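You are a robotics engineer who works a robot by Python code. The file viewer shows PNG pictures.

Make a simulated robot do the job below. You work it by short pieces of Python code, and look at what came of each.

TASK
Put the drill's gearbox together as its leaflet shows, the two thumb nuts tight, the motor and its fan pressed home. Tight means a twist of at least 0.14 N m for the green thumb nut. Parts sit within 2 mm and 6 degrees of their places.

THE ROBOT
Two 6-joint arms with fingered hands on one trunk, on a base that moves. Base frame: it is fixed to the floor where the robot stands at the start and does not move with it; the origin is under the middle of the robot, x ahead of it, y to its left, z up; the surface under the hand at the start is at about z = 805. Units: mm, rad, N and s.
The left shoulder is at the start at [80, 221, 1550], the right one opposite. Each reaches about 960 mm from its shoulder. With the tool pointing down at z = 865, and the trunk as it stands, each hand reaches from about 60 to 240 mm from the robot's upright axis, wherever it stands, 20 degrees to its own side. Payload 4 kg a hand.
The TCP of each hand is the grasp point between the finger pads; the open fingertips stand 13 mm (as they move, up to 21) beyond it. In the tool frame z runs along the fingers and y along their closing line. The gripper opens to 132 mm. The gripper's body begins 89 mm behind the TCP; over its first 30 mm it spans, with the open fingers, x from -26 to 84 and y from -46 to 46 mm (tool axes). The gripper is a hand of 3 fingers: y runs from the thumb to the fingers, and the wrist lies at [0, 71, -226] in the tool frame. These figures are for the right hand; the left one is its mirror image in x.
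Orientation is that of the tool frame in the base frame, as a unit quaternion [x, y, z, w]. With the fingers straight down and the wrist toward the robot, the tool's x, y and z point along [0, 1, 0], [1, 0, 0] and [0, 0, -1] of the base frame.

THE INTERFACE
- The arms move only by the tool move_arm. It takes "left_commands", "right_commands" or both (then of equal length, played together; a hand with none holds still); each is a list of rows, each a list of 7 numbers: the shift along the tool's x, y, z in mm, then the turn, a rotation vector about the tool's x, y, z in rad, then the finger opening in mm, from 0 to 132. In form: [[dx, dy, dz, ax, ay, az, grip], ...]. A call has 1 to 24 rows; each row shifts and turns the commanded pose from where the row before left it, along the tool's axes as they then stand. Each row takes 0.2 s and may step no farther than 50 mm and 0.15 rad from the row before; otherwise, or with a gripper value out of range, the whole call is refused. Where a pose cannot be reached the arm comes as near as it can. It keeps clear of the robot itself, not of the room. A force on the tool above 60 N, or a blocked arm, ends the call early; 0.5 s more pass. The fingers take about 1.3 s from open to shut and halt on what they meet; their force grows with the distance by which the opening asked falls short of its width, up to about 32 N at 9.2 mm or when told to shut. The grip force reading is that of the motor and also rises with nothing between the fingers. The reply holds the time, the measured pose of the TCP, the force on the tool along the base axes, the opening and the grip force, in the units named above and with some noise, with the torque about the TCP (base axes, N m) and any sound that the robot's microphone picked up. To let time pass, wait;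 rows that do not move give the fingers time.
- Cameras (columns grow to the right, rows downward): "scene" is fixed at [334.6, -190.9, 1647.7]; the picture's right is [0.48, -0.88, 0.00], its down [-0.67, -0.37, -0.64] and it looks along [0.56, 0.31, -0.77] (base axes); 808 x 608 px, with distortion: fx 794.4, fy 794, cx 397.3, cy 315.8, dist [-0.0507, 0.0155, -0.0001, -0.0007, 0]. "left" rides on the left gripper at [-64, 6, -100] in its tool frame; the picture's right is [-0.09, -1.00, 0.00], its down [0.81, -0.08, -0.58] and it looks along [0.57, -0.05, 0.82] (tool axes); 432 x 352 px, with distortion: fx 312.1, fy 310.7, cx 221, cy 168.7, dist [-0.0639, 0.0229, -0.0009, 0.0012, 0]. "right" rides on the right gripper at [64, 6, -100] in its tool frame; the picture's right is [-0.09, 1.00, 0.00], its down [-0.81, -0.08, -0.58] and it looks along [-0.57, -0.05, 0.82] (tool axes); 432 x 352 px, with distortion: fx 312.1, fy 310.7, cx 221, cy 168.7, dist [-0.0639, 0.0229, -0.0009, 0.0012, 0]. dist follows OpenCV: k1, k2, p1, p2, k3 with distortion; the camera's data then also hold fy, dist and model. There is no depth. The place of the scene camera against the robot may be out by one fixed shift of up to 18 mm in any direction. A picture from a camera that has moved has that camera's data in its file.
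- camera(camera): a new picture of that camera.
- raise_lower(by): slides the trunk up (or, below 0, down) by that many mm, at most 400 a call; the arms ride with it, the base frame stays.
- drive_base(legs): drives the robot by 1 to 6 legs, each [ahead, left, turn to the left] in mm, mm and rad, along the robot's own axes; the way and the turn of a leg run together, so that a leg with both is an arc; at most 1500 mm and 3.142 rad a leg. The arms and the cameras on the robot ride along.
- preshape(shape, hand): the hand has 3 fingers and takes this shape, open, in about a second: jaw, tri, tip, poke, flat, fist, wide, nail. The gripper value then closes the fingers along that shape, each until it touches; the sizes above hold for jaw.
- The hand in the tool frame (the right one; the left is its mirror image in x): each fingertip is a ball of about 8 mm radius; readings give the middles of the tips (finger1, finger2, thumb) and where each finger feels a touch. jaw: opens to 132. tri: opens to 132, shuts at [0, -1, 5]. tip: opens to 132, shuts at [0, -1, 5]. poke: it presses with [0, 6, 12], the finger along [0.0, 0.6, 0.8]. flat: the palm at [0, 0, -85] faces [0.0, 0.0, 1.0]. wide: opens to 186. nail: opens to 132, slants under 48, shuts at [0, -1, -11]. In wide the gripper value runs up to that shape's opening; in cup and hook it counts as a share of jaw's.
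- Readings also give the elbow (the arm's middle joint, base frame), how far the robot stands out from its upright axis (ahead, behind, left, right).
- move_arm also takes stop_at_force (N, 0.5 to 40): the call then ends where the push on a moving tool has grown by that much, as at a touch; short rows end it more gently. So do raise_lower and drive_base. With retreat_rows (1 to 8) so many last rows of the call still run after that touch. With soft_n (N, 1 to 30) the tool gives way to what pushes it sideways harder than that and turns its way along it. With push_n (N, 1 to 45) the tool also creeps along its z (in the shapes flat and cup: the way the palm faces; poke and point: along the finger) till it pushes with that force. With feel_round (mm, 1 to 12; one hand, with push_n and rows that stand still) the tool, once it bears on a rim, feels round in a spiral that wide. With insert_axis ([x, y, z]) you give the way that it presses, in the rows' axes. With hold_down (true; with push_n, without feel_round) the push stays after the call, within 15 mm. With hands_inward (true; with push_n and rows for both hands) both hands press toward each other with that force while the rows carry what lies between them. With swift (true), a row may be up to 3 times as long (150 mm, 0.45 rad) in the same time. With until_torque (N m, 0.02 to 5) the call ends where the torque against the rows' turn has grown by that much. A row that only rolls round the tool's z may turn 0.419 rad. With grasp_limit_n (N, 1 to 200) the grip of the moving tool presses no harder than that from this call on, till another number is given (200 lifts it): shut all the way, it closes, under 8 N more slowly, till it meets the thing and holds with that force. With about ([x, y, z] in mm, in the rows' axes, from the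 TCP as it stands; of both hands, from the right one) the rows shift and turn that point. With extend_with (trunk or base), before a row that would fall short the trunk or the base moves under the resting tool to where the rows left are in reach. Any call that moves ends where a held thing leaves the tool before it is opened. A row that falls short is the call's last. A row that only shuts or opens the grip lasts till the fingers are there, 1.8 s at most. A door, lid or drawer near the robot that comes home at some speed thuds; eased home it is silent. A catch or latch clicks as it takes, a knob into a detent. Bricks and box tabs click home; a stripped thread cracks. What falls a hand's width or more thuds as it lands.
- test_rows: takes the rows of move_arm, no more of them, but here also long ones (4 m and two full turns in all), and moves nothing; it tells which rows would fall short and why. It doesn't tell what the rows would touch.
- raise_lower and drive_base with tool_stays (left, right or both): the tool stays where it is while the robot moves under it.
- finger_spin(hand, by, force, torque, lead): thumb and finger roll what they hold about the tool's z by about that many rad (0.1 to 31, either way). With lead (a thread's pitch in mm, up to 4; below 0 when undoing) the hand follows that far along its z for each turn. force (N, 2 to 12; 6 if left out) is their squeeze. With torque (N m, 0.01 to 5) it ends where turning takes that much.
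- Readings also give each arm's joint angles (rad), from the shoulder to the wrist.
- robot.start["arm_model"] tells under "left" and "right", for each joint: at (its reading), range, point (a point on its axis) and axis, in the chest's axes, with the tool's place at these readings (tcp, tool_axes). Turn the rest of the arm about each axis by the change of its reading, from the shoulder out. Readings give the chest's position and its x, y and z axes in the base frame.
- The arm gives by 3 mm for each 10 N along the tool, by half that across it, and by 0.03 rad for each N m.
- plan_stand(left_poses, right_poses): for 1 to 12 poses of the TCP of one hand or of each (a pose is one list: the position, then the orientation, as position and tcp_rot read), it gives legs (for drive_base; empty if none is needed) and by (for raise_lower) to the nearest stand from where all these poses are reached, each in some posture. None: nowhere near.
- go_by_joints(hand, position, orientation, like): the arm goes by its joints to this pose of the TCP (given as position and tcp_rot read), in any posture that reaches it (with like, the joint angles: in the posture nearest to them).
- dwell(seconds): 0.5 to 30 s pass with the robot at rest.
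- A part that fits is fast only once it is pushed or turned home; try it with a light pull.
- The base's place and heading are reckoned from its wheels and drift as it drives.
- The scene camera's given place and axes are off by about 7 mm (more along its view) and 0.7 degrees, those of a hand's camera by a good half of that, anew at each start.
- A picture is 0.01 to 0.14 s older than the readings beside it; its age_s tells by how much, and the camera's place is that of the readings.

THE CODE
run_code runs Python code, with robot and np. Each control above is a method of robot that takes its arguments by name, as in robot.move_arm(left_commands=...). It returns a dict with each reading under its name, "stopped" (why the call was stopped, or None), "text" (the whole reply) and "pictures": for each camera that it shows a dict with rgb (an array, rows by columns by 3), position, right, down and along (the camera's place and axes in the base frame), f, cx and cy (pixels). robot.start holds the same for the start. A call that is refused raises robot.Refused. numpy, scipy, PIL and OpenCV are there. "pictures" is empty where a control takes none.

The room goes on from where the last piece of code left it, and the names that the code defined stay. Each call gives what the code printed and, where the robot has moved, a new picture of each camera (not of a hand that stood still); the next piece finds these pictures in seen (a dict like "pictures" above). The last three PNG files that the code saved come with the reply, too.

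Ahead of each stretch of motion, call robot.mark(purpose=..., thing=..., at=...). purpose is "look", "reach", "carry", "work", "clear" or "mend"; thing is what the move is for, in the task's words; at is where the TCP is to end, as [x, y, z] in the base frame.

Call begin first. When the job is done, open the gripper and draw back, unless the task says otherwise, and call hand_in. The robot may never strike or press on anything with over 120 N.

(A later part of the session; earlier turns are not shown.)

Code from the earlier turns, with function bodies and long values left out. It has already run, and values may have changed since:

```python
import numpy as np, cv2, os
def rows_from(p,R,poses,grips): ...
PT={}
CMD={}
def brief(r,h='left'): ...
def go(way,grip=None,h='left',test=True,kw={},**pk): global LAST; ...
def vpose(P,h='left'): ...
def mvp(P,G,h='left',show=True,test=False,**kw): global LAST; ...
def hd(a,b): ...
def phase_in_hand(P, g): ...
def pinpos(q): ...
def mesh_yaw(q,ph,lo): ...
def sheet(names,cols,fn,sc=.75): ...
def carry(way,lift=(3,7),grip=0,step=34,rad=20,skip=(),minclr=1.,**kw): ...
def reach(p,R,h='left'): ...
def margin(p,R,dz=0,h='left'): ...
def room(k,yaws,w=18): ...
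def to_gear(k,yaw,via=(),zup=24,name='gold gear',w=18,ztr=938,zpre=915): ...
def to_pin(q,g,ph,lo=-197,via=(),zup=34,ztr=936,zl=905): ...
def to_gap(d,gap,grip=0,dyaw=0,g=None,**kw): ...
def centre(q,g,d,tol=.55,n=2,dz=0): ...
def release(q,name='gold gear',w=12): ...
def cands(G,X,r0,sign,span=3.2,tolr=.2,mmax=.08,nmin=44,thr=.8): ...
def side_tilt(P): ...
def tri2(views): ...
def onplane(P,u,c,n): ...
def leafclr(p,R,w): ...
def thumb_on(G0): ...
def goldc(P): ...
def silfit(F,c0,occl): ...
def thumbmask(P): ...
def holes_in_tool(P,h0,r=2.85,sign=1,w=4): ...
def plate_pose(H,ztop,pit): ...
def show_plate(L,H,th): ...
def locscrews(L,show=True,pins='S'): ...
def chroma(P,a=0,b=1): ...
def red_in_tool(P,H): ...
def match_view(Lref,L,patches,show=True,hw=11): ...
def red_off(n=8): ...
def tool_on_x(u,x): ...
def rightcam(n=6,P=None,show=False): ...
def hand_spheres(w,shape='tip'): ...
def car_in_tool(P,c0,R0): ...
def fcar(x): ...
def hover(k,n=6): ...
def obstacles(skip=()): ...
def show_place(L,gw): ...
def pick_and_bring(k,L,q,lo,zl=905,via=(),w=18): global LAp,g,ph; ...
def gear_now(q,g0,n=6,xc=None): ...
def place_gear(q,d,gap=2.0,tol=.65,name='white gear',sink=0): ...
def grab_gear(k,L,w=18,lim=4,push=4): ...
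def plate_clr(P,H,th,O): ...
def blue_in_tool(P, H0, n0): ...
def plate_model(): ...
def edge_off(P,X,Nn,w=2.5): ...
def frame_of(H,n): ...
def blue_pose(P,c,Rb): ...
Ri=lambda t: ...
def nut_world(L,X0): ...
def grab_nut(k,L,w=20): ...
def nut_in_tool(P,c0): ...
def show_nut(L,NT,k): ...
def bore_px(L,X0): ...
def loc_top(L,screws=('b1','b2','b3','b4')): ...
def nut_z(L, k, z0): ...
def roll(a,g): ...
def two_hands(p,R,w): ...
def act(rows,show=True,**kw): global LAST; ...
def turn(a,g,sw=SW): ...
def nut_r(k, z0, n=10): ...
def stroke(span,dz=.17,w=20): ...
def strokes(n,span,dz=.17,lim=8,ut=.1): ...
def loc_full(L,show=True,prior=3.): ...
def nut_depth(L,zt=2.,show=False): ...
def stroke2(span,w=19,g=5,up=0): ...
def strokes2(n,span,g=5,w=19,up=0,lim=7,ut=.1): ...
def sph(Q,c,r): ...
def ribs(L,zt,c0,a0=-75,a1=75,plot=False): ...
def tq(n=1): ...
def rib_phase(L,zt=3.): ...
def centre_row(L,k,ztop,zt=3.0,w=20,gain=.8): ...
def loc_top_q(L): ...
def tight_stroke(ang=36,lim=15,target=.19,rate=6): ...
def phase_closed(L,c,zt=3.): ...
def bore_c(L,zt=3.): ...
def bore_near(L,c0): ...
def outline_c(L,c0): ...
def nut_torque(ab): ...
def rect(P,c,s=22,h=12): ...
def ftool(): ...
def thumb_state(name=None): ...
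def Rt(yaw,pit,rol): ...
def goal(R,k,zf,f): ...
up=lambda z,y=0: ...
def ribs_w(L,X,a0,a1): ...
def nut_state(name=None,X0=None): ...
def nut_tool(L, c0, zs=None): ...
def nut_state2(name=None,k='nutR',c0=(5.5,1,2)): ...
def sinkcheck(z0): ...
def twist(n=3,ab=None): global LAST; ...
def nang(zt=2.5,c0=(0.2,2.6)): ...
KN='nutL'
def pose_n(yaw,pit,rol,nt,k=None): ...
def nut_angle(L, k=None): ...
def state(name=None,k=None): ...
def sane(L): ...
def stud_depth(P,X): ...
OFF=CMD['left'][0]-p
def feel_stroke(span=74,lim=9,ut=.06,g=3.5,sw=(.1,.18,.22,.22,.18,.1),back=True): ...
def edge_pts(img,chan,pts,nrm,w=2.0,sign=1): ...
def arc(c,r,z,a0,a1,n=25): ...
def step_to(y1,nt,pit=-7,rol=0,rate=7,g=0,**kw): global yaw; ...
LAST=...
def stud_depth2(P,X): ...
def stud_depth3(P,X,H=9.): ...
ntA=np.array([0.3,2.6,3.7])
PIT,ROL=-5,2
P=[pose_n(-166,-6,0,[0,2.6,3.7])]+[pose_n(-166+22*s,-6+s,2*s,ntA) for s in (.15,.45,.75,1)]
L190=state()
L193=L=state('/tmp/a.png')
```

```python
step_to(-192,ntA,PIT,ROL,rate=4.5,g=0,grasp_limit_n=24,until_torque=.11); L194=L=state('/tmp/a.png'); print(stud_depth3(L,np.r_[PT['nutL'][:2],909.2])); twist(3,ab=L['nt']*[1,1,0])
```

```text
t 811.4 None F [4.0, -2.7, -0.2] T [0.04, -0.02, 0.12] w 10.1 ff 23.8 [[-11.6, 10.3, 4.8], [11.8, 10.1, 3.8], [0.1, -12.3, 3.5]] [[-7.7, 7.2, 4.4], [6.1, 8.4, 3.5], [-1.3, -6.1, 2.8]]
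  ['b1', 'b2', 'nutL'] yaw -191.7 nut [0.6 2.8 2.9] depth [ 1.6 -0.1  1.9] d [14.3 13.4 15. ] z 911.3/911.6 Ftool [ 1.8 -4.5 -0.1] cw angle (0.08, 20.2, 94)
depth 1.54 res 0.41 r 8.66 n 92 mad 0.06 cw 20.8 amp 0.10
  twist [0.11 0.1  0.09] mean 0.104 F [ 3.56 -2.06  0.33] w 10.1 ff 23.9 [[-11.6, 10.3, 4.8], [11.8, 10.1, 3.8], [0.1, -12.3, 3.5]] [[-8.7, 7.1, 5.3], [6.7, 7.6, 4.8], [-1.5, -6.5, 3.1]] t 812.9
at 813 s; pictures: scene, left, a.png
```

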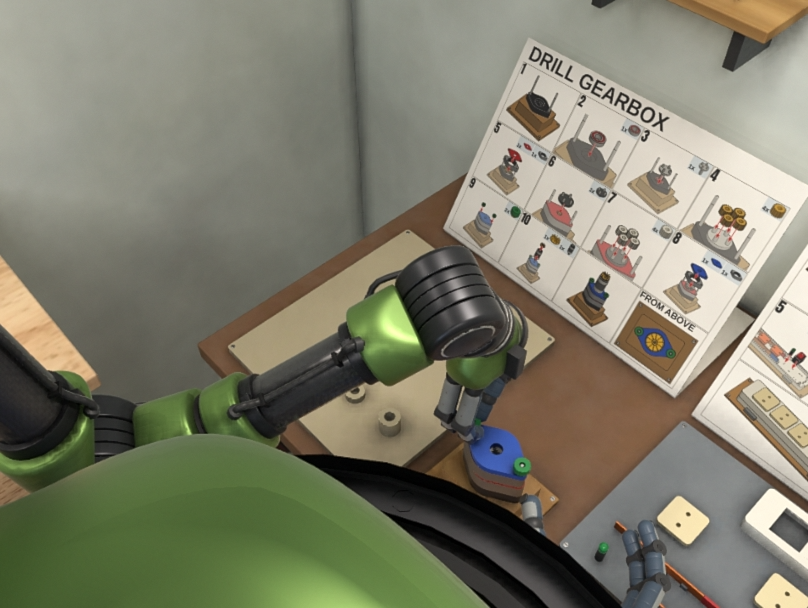

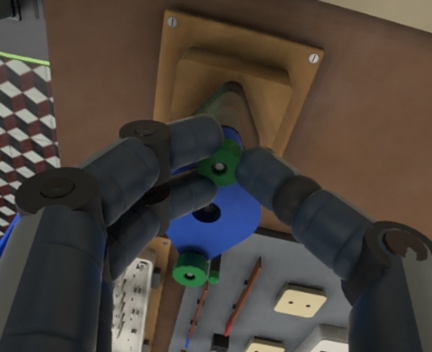

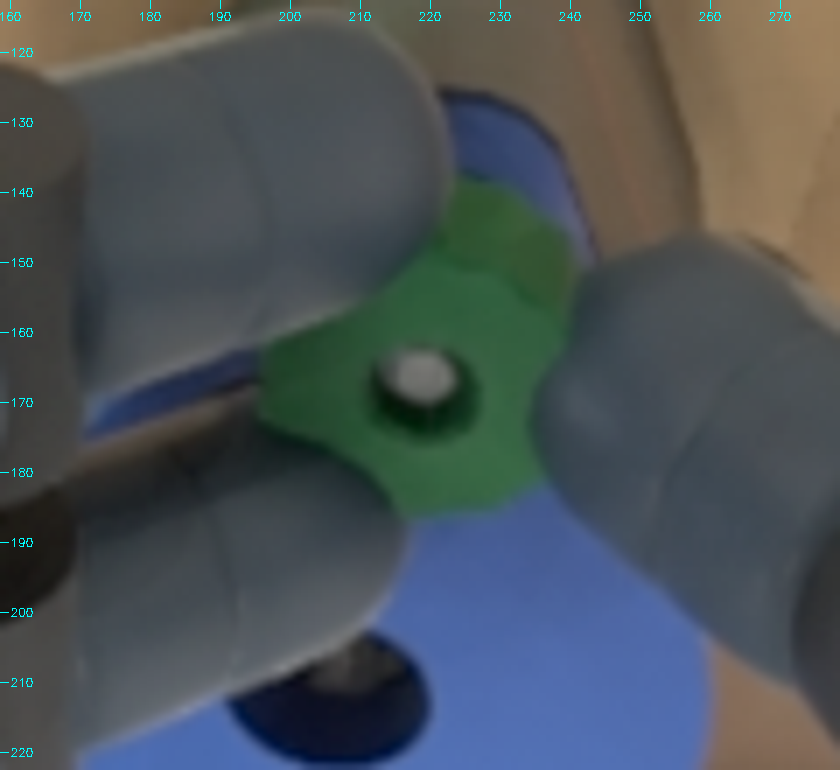

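```python
step_to(-212,ntA,PIT,ROL,rate=5,g=0,grasp_limit_n=24,until_torque=.1); L195=L=state('/tmp/a.png'); print(stud_depth3(L,np.r_[PT['nutL'][:2],909.2])); twist(3,ab=L['nt']*[1,1,0])
```

```text
t 814.3 None F [4.1, -2.1, 0.2] T [-0.02, 0.03, 0.07] w 7.4 ff 23.5 [[-11.7, 6.3, 4.2], [11.7, 7.6, 2.0], [0.3, -7.5, 2.3]] [[-7.6, 6.5, 6.9], [7.4, 7.5, 9.7], [-0.4, -5.4, 2.0]]
  ['b1', 'b2', 'nutL'] yaw -211.6 nut [-0.1  4.4  2.7] depth [ 1.6 -1.4  0.6] d [11.8 12.1 11.9] z 911.0/911.2 Ftool [-0.3 -4.6 -0.6] cw angle (0.105, 12.7, 36)
Traceback (most recent call last):
  File "code293", line 1, in <module>
    step_to(-212,ntA,PIT,ROL,rate=5,g=0,grasp_limit_n=24,until_torque=.1); L195=L=state('/tmp/a.png'); print(stud_depth3(L,np.r_[PT['nutL'][:2],909.2])); twist(3,ab=L['nt']*[1,1,0])
                                                                                                             ~~~~~~~~~~~^^^^^^^^^^^^^^^^^^^^^^^^^^^^^^^
  File "code287", line 12, in stud_depth3
    M=np.array(M); s=least_squares(lambda q:M@q-np.array(y),[0,0.,8.7,0,0],loss='soft_l1',f_scale=.08); q=s.x; c[:2]+=q[:2]
                     ~~~~~~~~~~~~~^^^^^^^^^^^^^^^^^^^^^^^^^^^^^^^^^^^^^^^^^^^^^^^^^^^^^^^^^^^^^^^^^^^^
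  File "code287", line 12, in <lambda>
    M=np.array(M); s=least_squares(lambda q:M@q-np.array(y),[0,0.,8.7,0,0],loss='soft_l1',f_scale=.08); q=s.x; c[:2]+=q[:2]
                                            ~^~
ValueError: matmul: Input operand 1 has a mismatch in its core dimension 0, with gufunc signature (n?,k),(k,m?)->(n?,m?) (size 5 is different from 0)
at 814 s; pictures: scene, left, a.png
```

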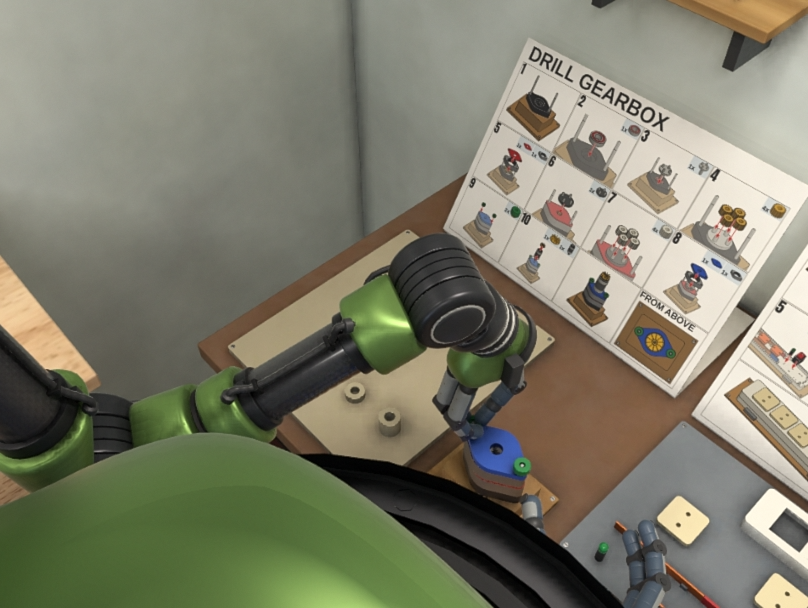

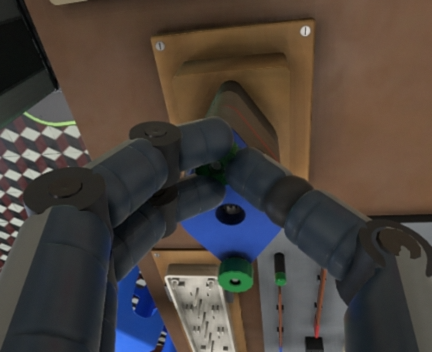

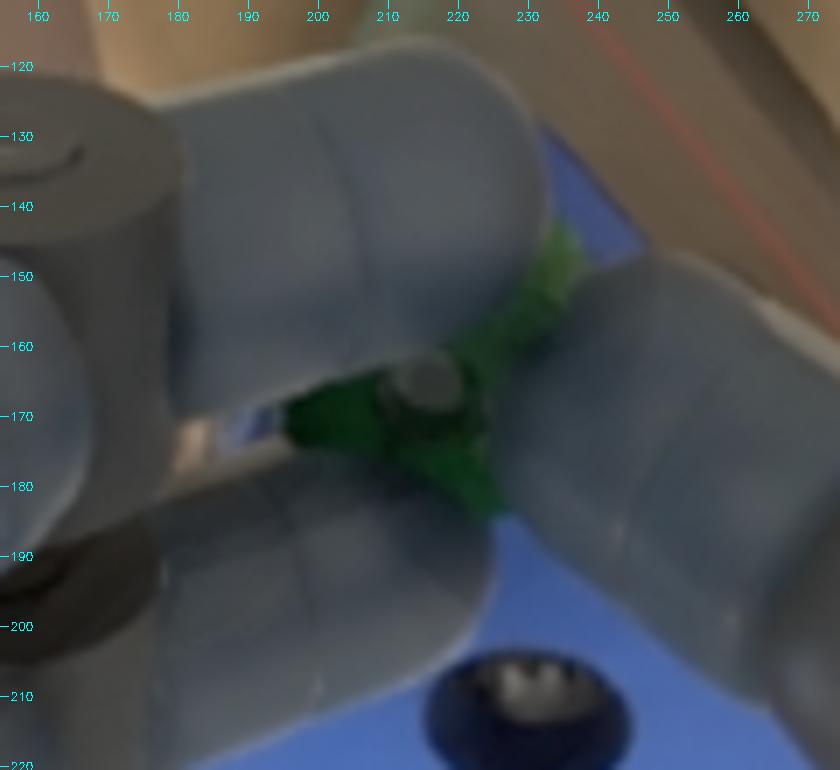

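```python
ntB=ntA+[0,0,.8]
P=[pose_n(-212,PIT,ROL,ntB)]*2+[pose_n(-212+68*s,PIT,ROL,ntB) for s in (.04,.12,.22,.33,.44,.55,.66,.77,.87,.95,1)]
mvp(P,19,grasp_limit_n=9,show=False); brief(LAST); yaw=-144; L196=state('/tmp/a.png'); print(stud_depth3(L196,np.r_[PT['nutL'][:2],909.2]))
```

```text
t 818.4 stop: None | F [-0.8, -0.5, 0.1] T [0.07, 0.0, 0.0] w 19.3 ff 0.1
   left_fingertips: [[-12.0, 16.7, 4.8], [11.8, 17.6, 5.2], [0.1, -18.8, 4.3]]
  ['b2', 'nutL'] yaw -144.0 nut [1.1 1.4 3.9] depth [ 0.  -0.5  2.2] d [20.2 19.4 20.1] z 912.4/913.7 Ftool [-0.1  0.9 -0. ] cw angle (0.104, 6.3, 94)
depth 1.58 res 0.02 r 8.63 n 157 mad 0.05 cw 6.3 amp 0.10
at 818 s; pictures: scene, left, a.png
```

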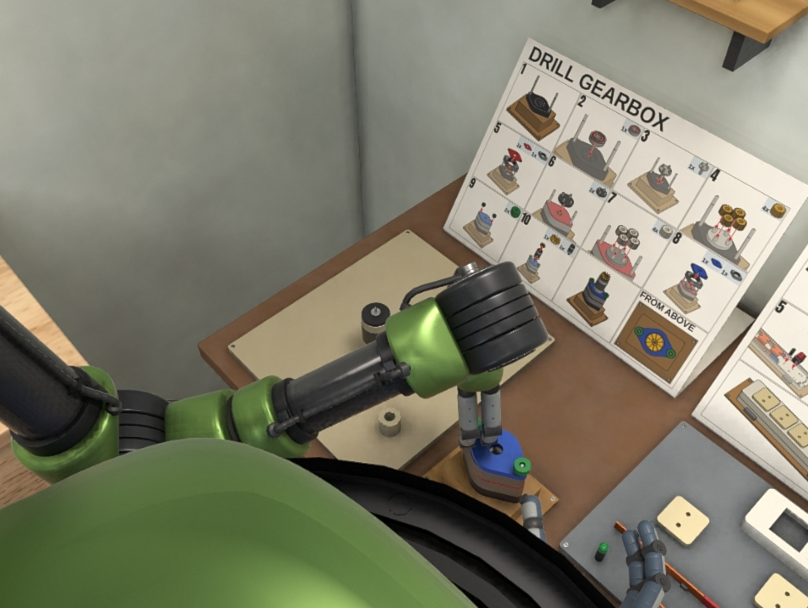

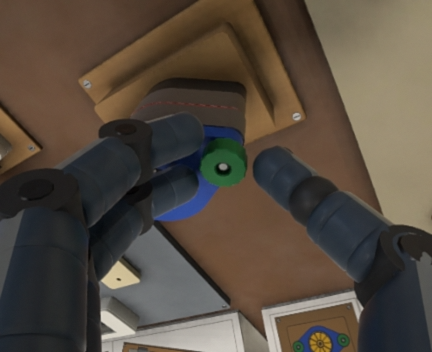

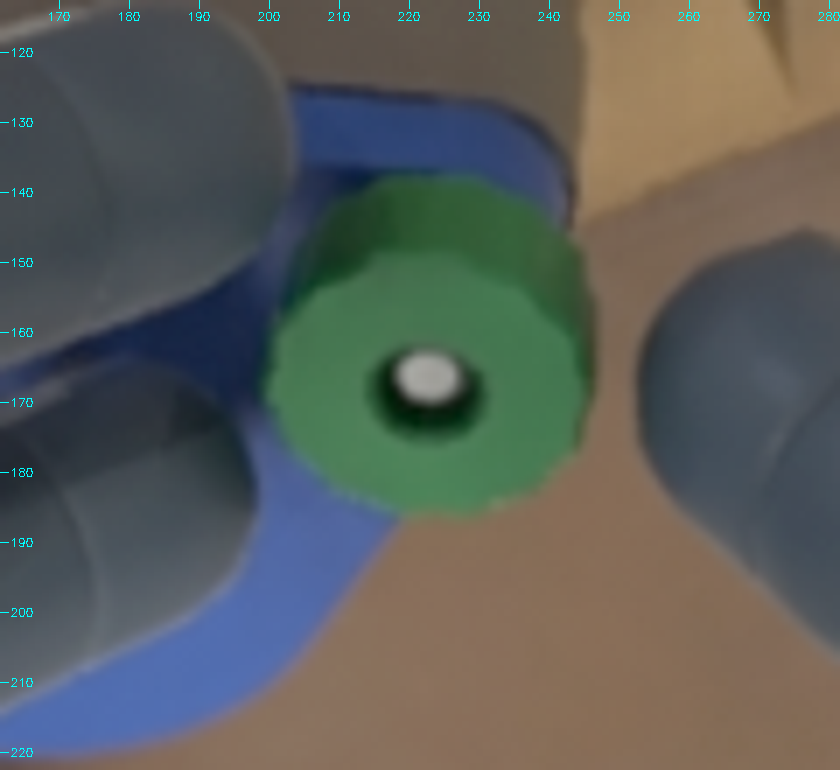

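```python
ntB=np.array([0.0,3.4,4.1])
def sd(L):
    try: print(' ',stud_depth3(L,np.r_[PT[KN][:2],909.2]))
    except Exception as e: print('  (outline hidden)')
mvp([pose_n(-144,PIT,ROL,ntB)]*2,[19,0],grasp_limit_n=9,show=False); brief(LAST); L=state()
if LAST['left_fingertips'][2][1]<-10.8:
    step_to(-168,ntB,PIT,ROL,rate=5,g=0,grasp_limit_n=23,until_torque=.2); L197=L=state('/tmp/a.png'); sd(L)
    if LAST['left_fingertips'][2][1]<-10: twist(3,ab=L['nt']*[1,1,0])
```

```text
t 820.2 stop: None | F [0.7, 1.1, 0.3] T [0.03, -0.01, -0.01] w 8.2 ff 7.6
   left_fingertips: [[-11.4, 11.3, 4.9], [12.4, 12.0, 5.7], [-0.5, -13.0, 4.4]]
   left_touch: [[-5.7, 7.9, 5.4], [8.3, 7.9, 5.5], [0.0, -5.9, 3.8]]
  ['b2', 'b4', 'nutL'] yaw -144.0 nut [1.6 2.2 4.5] depth [0.1 0.  1.4] d [15.9 14.6 15.3] z 912.9/912.4 Ftool [-0.5 -1.2 -0.4] cw angle (0.057, 6.4, 94)
t 822.0 None F [0.9, 2.6, -1.3] T [0.04, -0.01, 0.11] w 8.8 ff 23.2 [[-12.4, 7.9, 3.6], [12.4, 12.0, 5.7], [-0.7, -10.8, 2.7]] [[-6.7, 5.9, 4.7], [7.8, 8.1, 4.1], [1.1, -5.0, 3.0]]
  ['b2', 'b4', 'nutL'] yaw -167.4 nut [1.5 3.1 3.3] depth [0.3 1.3 0.8] d [14.7 14.3 14. ] z 911.6/912.8 Ftool [-2.4 -1.6  1.1] cw angle (0.041, 23.1, 81)
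  depth 1.56 res 0.50 r 8.64 n 86 mad 0.10 cw 22.9 amp 0.11
  twist [0.13 0.14 0.09] mean 0.117 F [ 0.31  2.87 -0.32] w 8.8 ff 22.9 [[-11.8, 9.2, 4.3], [12.4, 12.0, 5.7], [-0.7, -10.8, 2.7]] [[-7.1, 5.3, 4.4], [6.9, 7.7, 4.1], [0.7, -6.2, 2.5]] t 823.5
at 824 s; pictures: scene, left, a.png
```

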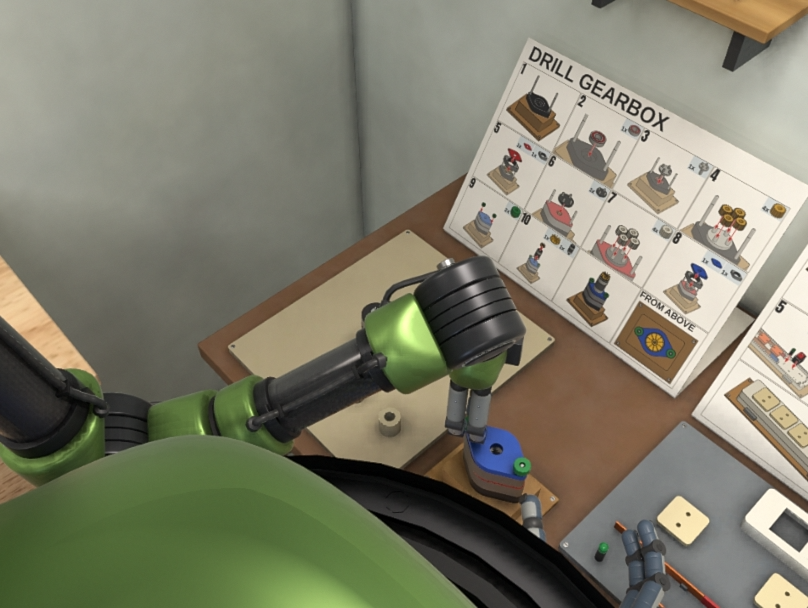

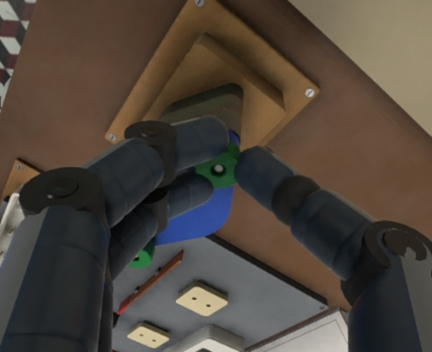

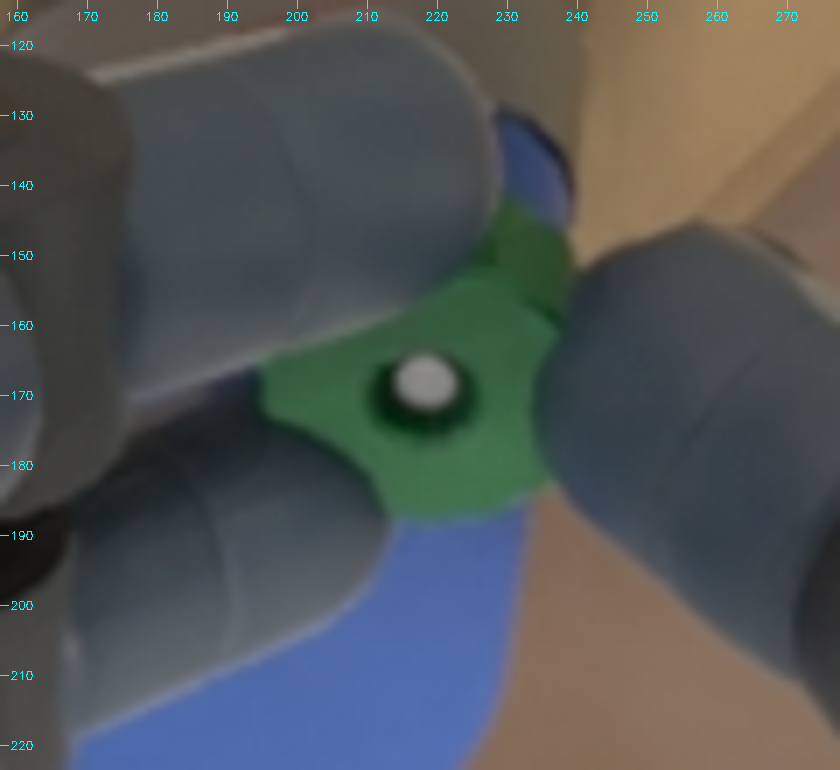

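```python
step_to(-194,ntB,PIT,ROL,rate=5.2,g=0,grasp_limit_n=23,until_torque=.1); L198=L=state('/tmp/a.png'); sd(L)
if LAST['left_fingertips'][2][1]<-9.5: twist(4,ab=L['nt']*[1,1,0])
```

```text
t 825.1 None F [3.8, 2.4, 1.1] T [0.07, -0.04, 0.14] w 8.6 ff 23.0 [[-12.0, 9.3, 5.1], [12.3, 11.3, 3.7], [0.9, -11.8, 3.7]] [[-9.0, 7.2, 5.1], [6.8, 8.3, 4.5], [-0.2, -5.9, 3.3]]
  ['b1', 'b2', 'nutL'] yaw -193.9 nut [0.9 3.2 3.2] depth [ 1.8 -0.6  1.7] d [14.3 14.  14.9] z 911.6/912.7 Ftool [-3.2 -3.  -1.5] cw angle (0.11, 12.8, 92)
  depth 1.50 res 0.10 r 8.58 n 86 mad 0.09 cw 11.7 amp 0.08
  twist [0.09 0.13 0.08 0.12] mean 0.105 F [ 2.2   1.58 -0.09] w 8.3 ff 22.6 [[-12.0, 9.3, 5.1], [12.0, 10.3, 4.5], [0.9, -11.8, 3.7]] [[-8.8, 5.3, 4.6], [7.1, 8.2, 3.9], [0.2, -6.3, 4.2]] t 827.1
at 827 s; pictures: scene, left, a.png
```

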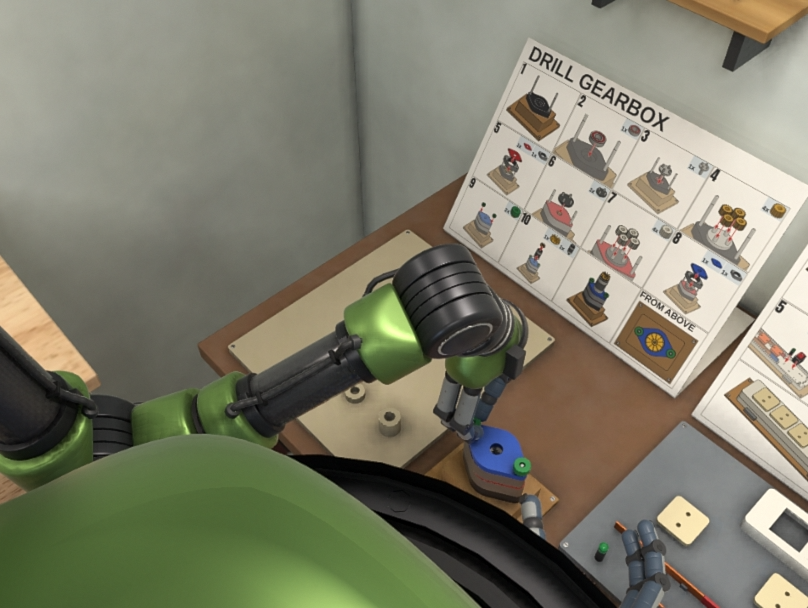

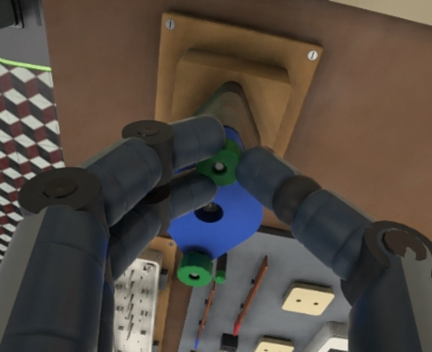

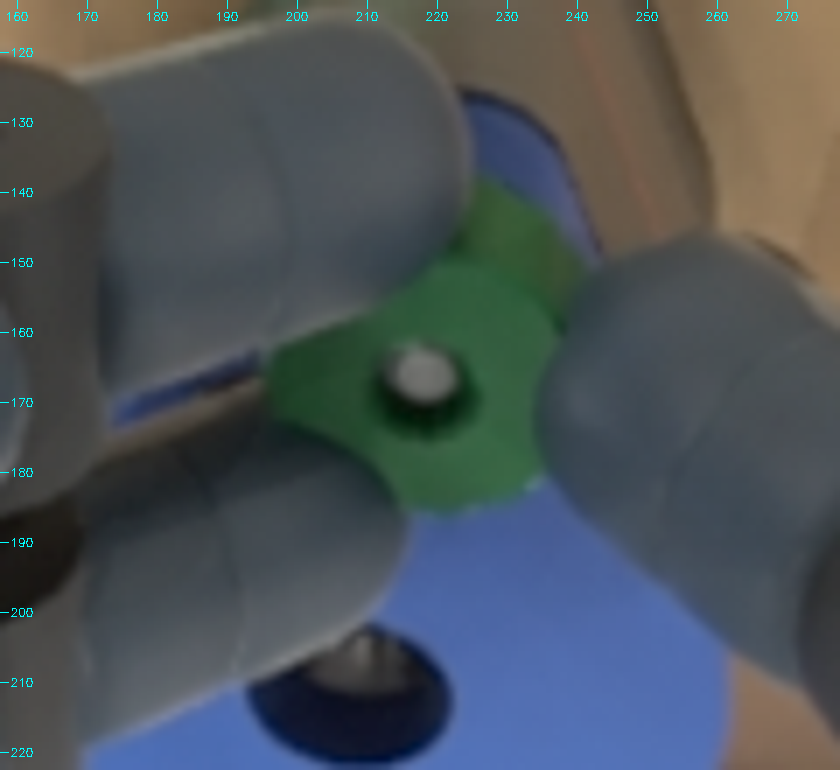

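```python
ntB=ntB+[0.4,-0.4,.4]
step_to(-212,ntB,PIT,ROL,rate=4.5,g=0,grasp_limit_n=30,until_torque=.1); L199=L=state('/tmp/a.png'); sd(L)
if LAST['left_fingertips'][2][1]<-9.5: twist(4,ab=L['nt']*[1,1,0])
```

```text
t 828.5 None F [2.7, -1.5, -0.2] T [0.08, -0.06, 0.2] w 8.2 ff 29.8 [[-12.5, 10.7, 5.0], [12.1, 6.2, 3.1], [-0.2, -11.4, 2.2]] [[-8.0, 8.1, 5.5], [7.0, 6.8, 3.2], [0.0, -5.7, 2.6]]
  ['b1', 'b2', 'nutL'] yaw -211.7 nut [-0.4  2.5  3.3] depth [ 1.4 -0.9  0.1] d [14.6 13.  13.9] z 911.8/912.2 Ftool [-0.1 -3.1 -0.1] cw angle (0.056, 14.6, 85)
  depth 1.47 res 0.83 r 8.68 n 75 mad 0.03 cw 12.4 amp 0.09
  twist [0.19 0.2  0.19 0.19] mean 0.194 F [ 2.57 -1.46  0.23] w 8.2 ff 30.9 [[-12.5, 10.7, 5.0], [12.1, 6.2, 3.1], [-0.2, -11.4, 2.2]] [[-7.9, 7.8, 5.0], [7.4, 6.0, 2.5], [0.2, -6.5, 3.3]] t 830.5
at 830 s; pictures: scene, left, a.png
```

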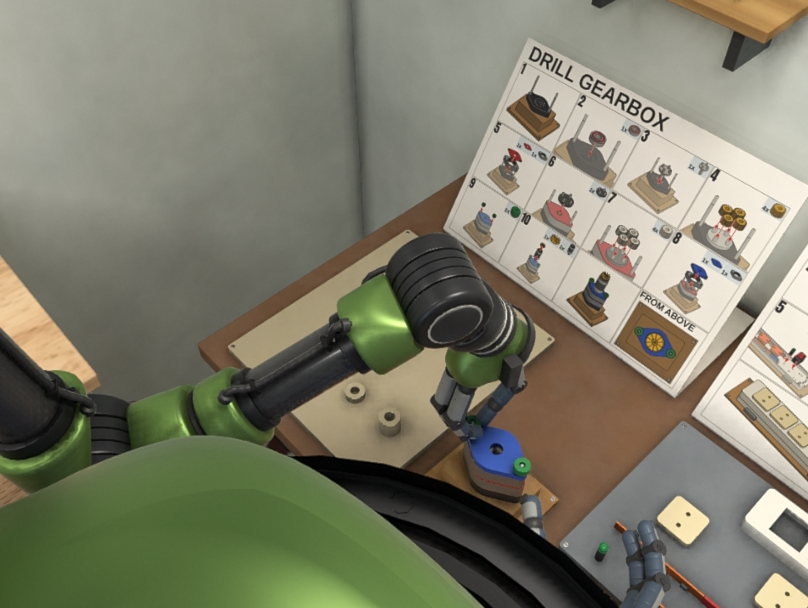

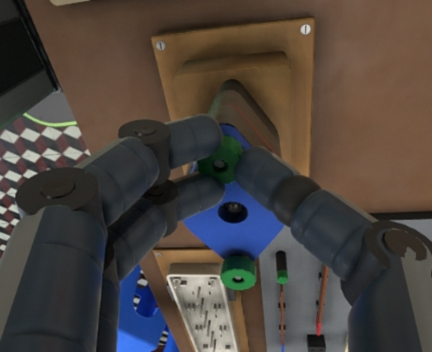

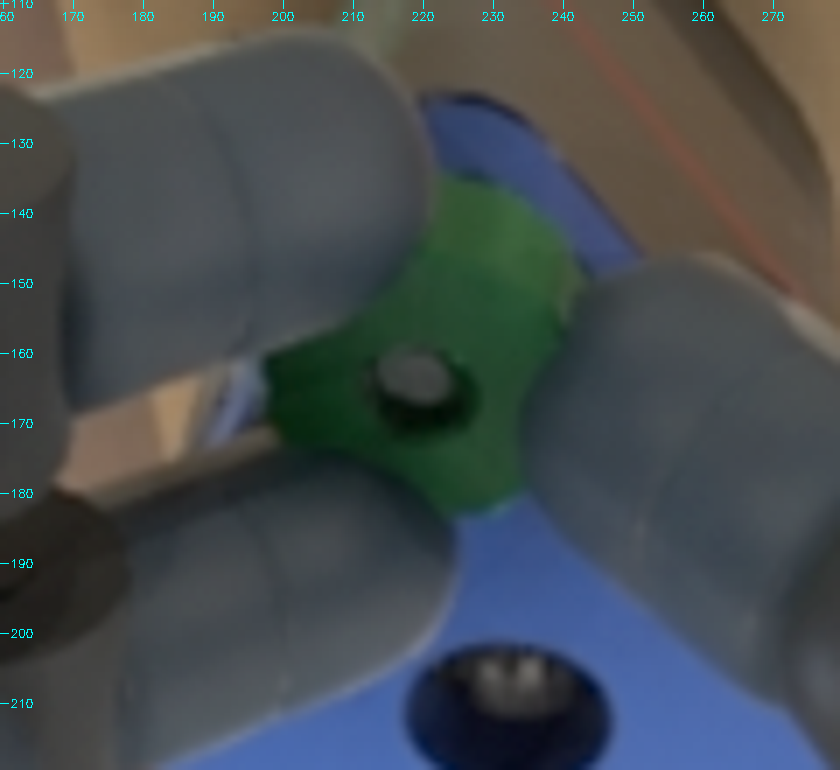

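```python
PT['nutR']=np.array([754.8,-95.0,908.7])
robot.mark(purpose='clear',thing='second thumb nut',at=[780,-29,930])
p0,R0=CMD['left']
mvp([(p0,R0),(p0+[0,0,2],R0)],20,show=False); brief(LAST); L200=state(); sd(L200)
assert np.abs(LAST['left_contact_force']).max()<4 and LAST['left_width']>16
KN='nutR'; PIT,ROL=-5,-2; ntR=np.array([0.3,2.8,4.3])
p1,R1=pose_n(-190,PIT,ROL,ntR)
robot.mark(purpose='reach',thing='right thumb nut',at=[float(x) for x in p1])
p0,R0=CMD['left']
go([(np.r_[p0[:2],933],R0),(np.r_[p1[:2],933],R1),(p1+[0,0,7],R1)],grip=20,step=16,rad=10,rstep=.08)
L201=state('/tmp/a.png'); sd(L201)
t=robot.test_rows(left_commands=rows_from(*CMD['left'],[pose_n(y,PIT,ROL,ntR) for y in (-190,-196,-202,-208,-214,-218,-222,-226)],[20.]*8))['text']; print(t)
```

```text
t 832.0 stop: None | F [-0.5, -0.2, -0.2] T [0.0, 0.01, 0.0] w 20.8 ff 0.0
   left_fingertips: [[-12.0, 18.0, 5.5], [11.5, 16.9, 5.1], [-0.5, -18.5, 4.4]]
  ['b1', 'b2', 'nutL'] yaw -212.1 nut [0.5 1.5 6.4] depth [-1.9 -3.  -0.3] d [20.6 18.8 20.1] z 914.9/916.2 Ftool [0.4 0.3 0.2] cw angle (0.068, 13.4, 94)
  depth 1.63 res 0.27 r 8.72 n 157 mad 0.03 cw 12.7 amp 0.09
t 834.3 stop: None | F [-0.1, -0.6, 0.3] T [0.02, -0.02, -0.03] w 20.8 ff 0.1
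   left_fingertips: [[-12.0, 18.0, 5.5], [11.9, 17.8, 5.0], [-0.5, -18.5, 4.4]]
tcp [756.53 -94.32 921.33] yaw -189.99 tilt [-4.67  3.02] | cmd [757.99 -95.46 919.47] -190.00
  ['b3', 'b4', 'nutR'] yaw -190.0 nut [ 1.5  0.6 11.2] depth [-7.8 -7.4 -5.1] d [21.4 19.7 19.7] z 919.9/921.3 Ftool [ 0.6  0.  -0.3] cw angle (0.075, 24.4, 94)
  depth 1.39 res 0.20 r 8.69 n 157 mad 0.05 cw 24.5 amp 0.09
every row is in reach
left fingertips at the last pose, as now bent (base frame): [[753.0, -75.0, 910.0], [735.0, -92.0, 909.0], [770.0, -110.0, 907.0]]
at 834 s; pictures: scene, left, a.png
```

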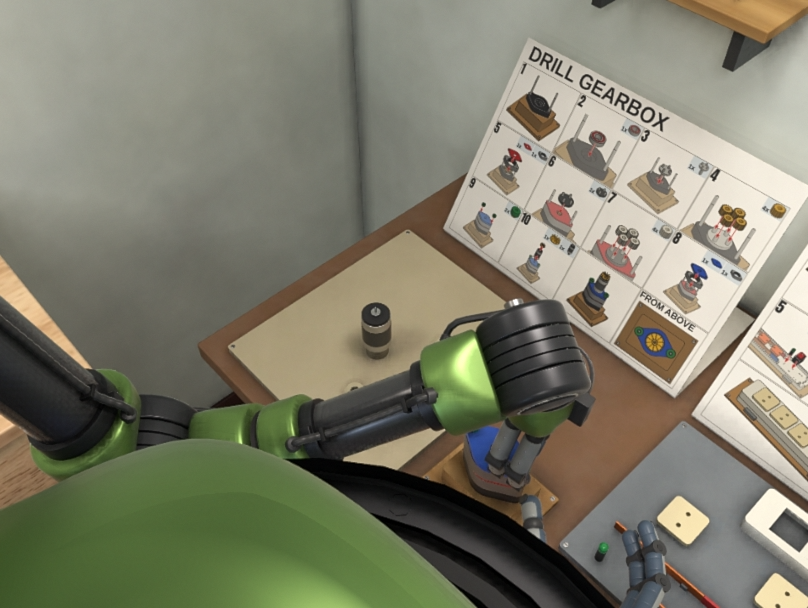

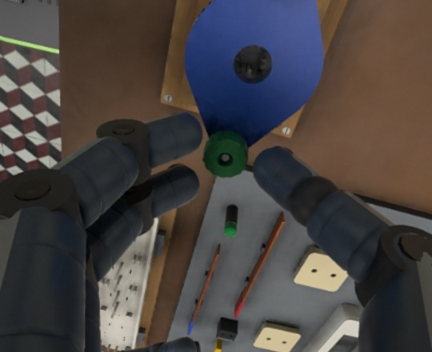

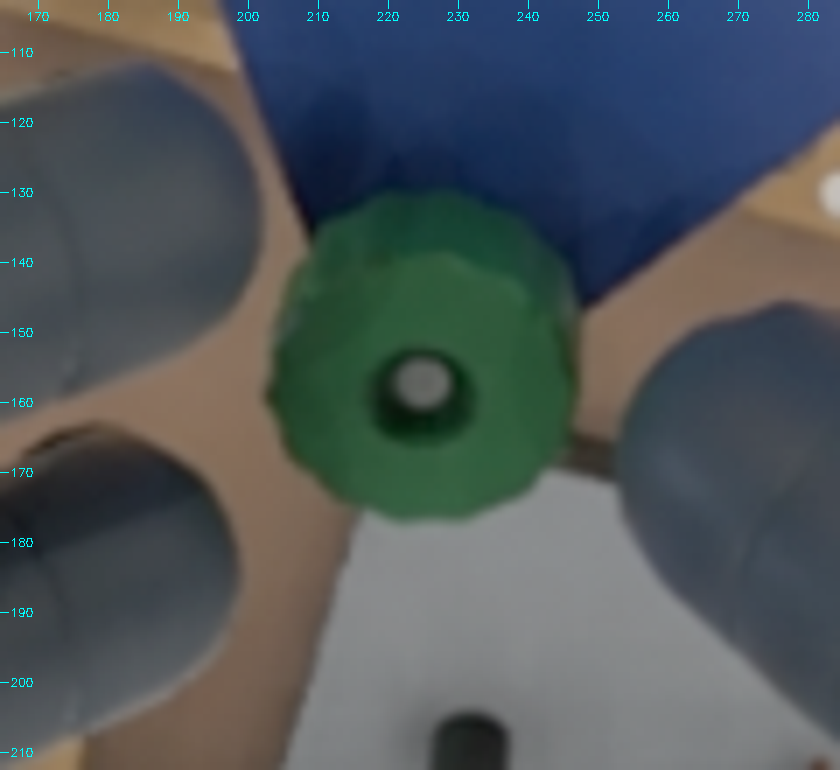

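```python
p,Rv=vpose(L201); o=CMD['left'][0]-p; print(o,OFF); OFF=OFF+(o-OFF)*[.7,.7,.5]
ntR=np.array([0.3,2.8,4.0]); yaw=-190
mvp([(pose_n(-190,PIT,ROL,ntR)[0]+[0,0,z],R1) for z in (4,1.5,0,0)],20,show=False,grasp_limit_n=9); brief(LAST); L202=state('/tmp/a.png')
```

```text
[ 1.43 -1.24 -0.41] [ 0.04 -0.06 -0.28]
t 835.3 stop: None | F [-0.2, -0.7, -0.8] T [-0.02, -0.01, -0.03] w 20.8 ff 0.0
   left_fingertips: [[-12.0, 18.0, 5.5], [11.9, 17.8, 5.0], [-0.5, -18.5, 4.4]]
  ['b3', 'b4', 'nutR'] yaw -190.0 nut [-0.1  1.7  3.4] depth [0.2 0.6 2.8] d [20.3 20.2 20. ] z 911.9/912.5 Ftool [0.8 0.  0.8] cw angle (0.08, 0.8, 94)
at 835 s; pictures: scene, left, a.png
```

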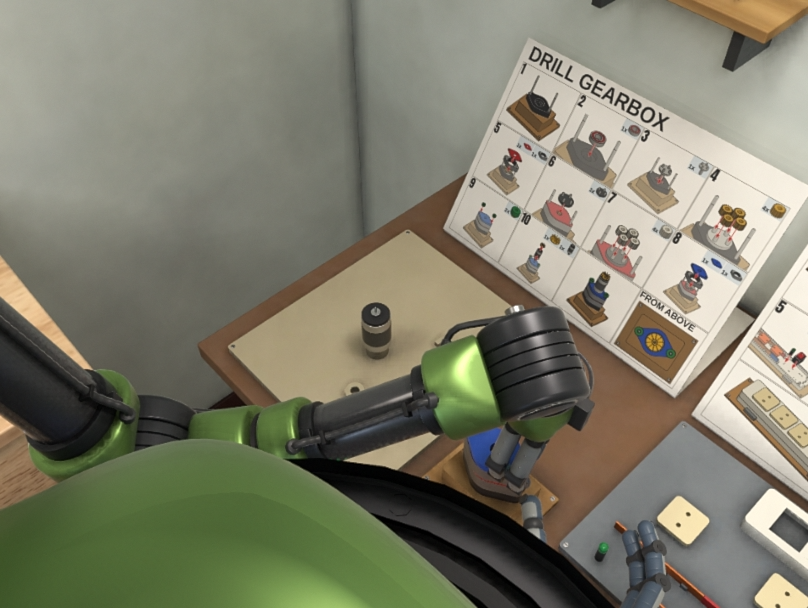

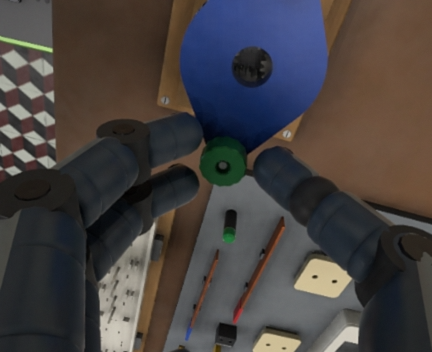

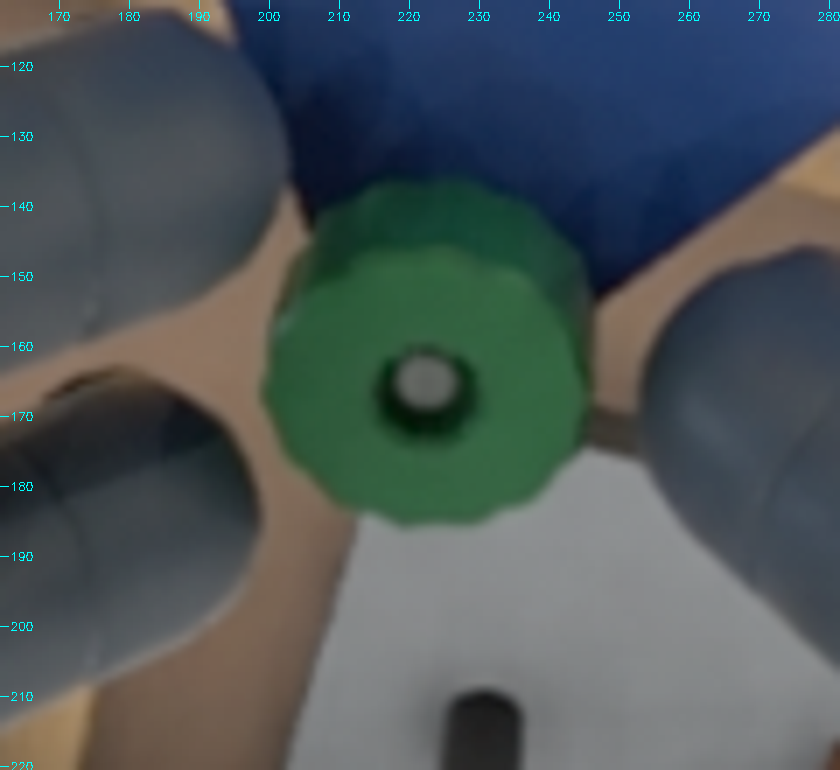

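```python
robot.mark(purpose='work',thing='right thumb nut',at=[757,-95,912])
ntR=np.array([0.8,3.4,4.4])
mvp([pose_n(-190,PIT,ROL,ntR)]*2,[20,0],grasp_limit_n=9,show=False); brief(LAST); L=state()
if LAST['left_fingertips'][2][1]<-10.8:
    step_to(-208,ntR,PIT,ROL,rate=4.5,g=0,grasp_limit_n=23,until_torque=.2); L203=L=state('/tmp/a.png'); sd(L)
    if LAST['left_fingertips'][2][1]<-10: twist(2,ab=L['nt']*[1,1,0])
```

```text
t 836.7 stop: None | F [1.1, -0.5, -0.1] T [0.0, 0.03, -0.02] w 8.6 ff 6.8
   left_fingertips: [[-12.0, 11.1, 4.7], [11.7, 11.9, 5.4], [0.3, -10.1, 3.0]]
   left_touch: [[-7.0, 7.4, 3.4], [8.2, 9.3, 4.5], [0.1, -4.8, 3.4]]
  ['b3', 'b4', 'nutR'] yaw -190.0 nut [0.8 3.6 3.6] depth [-0.1  1.4  0.6] d [14.8 13.8 13.8] z 912.0/913.0 Ftool [ 0.3 -1.2 -0. ] cw angle (0.079, 25.0, 68)
at 837 s; pictures: scene, left
```

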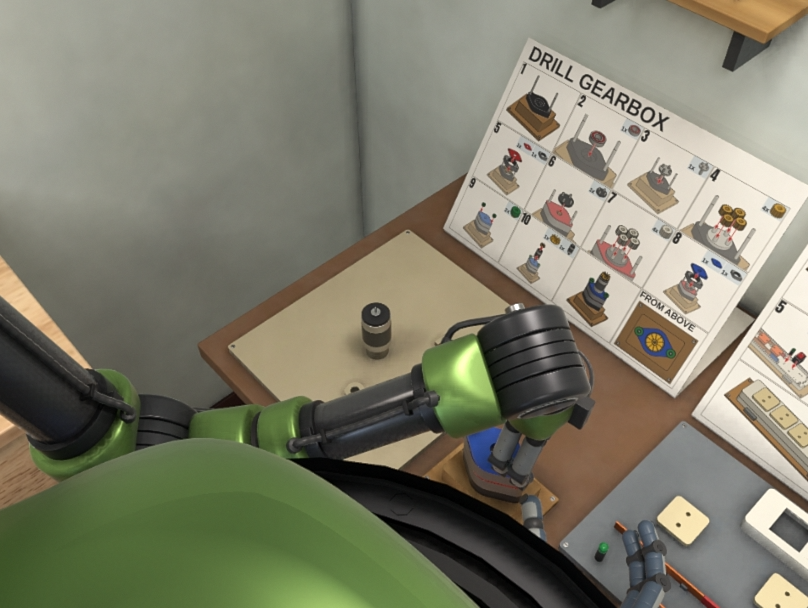

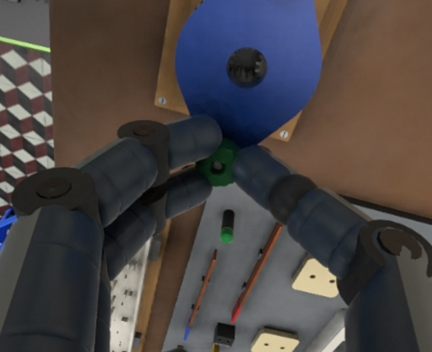

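```python
twist(2,ab=[.8,3.6,0]); L203=state('/tmp/a.png')
```

```text
twist [-0.02  0.02] mean -0.004 F [ 2.12 -0.9   0.28] w 6.4 ff 8.7 [[-11.7, 8.4, 4.1], [12.2, 10.6, 4.7], [0.3, -10.1, 3.0]] [[-6.8, 6.6, 4.1], [7.5, 9.0, 5.6], [0.0, -5.1, 3.9]] t 837.7
  ['b3', 'b4', 'nutR'] yaw -190.0 nut [0.8 3.6 3.6] depth [-0.4  0.8  0.6] d [13.4 13.4 13.7] z 912.0/913.2 Ftool [ 0.5 -1.6 -1.1] cw angle (0.108, 24.4, 48)
at 838 s; pictures: scene, a.png
```

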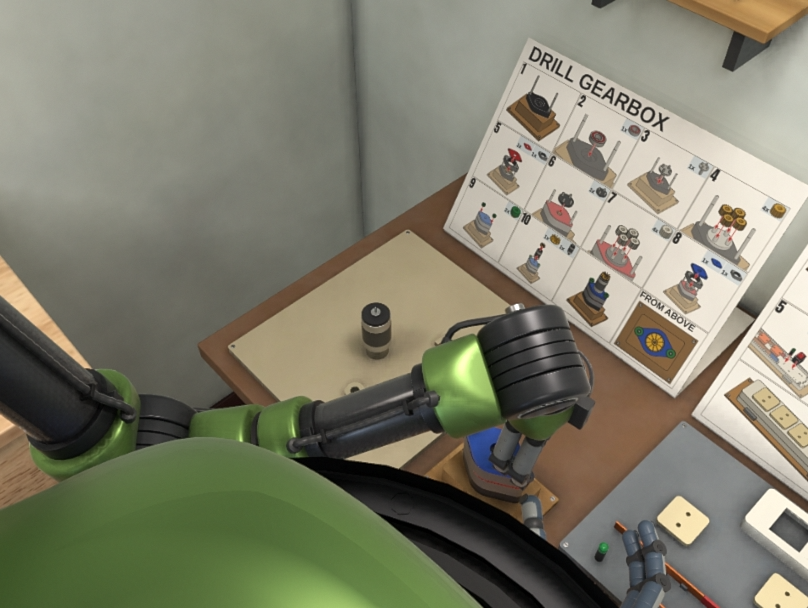

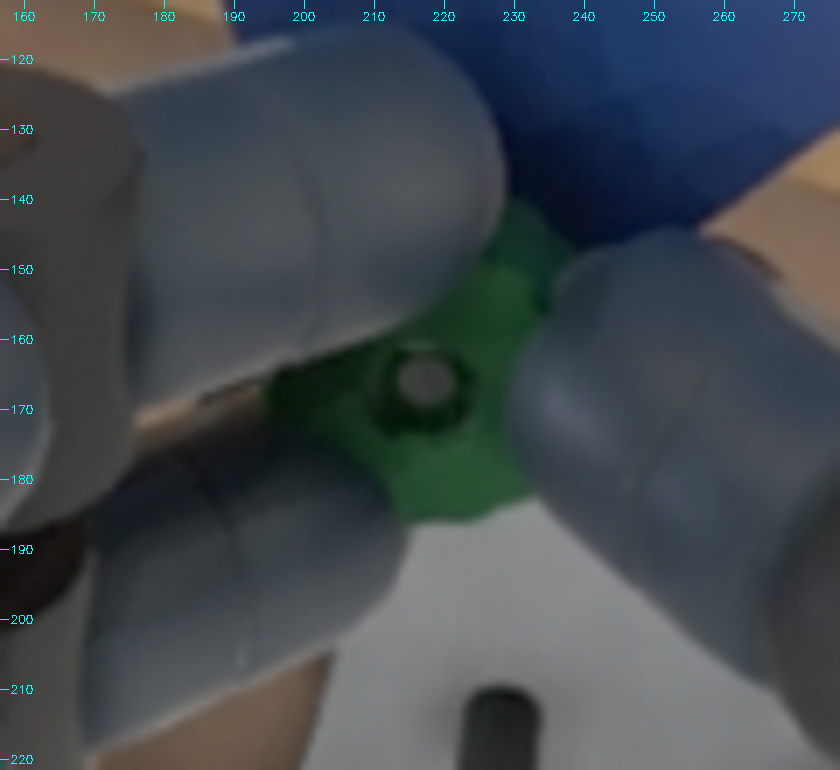

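```python
ntR=np.array([0.6,3.0,4.6]); PIT,ROL=-4,-2
mvp([pose_n(-190,-5,-2,ntR),pose_n(-195,-4.5,-2,ntR),pose_n(-200,PIT,ROL,ntR),pose_n(-200,PIT,ROL,ntR)],19,grasp_limit_n=7,show=False); yaw=-200; L=state()
mvp([pose_n(-200,PIT,ROL,ntR)],0,grasp_limit_n=7,show=False); brief(LAST); L204=state('/tmp/a.png')
```

```text
['b3', 'b4', 'nutR'] yaw -199.8 nut [0.3 3.9 4.6] depth [-0.9 -1.   0.9] d [18.3 17.1 22.9] z 913.1/912.8 Ftool [-0.3  0.5  0.3] cw angle (0.054, 24.5, 94)
t 840.9 stop: None | F [-0.7, 0.5, 0.5] T [-0.01, 0.04, -0.05] w 8.5 ff 6.4
   left_mean force: [-0.89, 0.39, 0.37]
   left_fingertips: [[-11.7, 11.6, 4.4], [12.5, 12.8, 6.7], [-0.9, -12.1, 4.4]]
   left_touch: [[-6.1, 8.9, 5.1], [8.3, 8.0, 5.2], [0.9, -5.6, 4.5]]
  ['b3', 'b4', 'nutR'] yaw -199.8 nut [0.7 3.3 4.2] depth [-0.9  2.2  1.2] d [14.9 15.2 15.5] z 912.7/912.5 Ftool [-0.2  0.9 -0.4] cw angle (0.083, 0.2, 90)
at 841 s; pictures: scene, left, a.png
```

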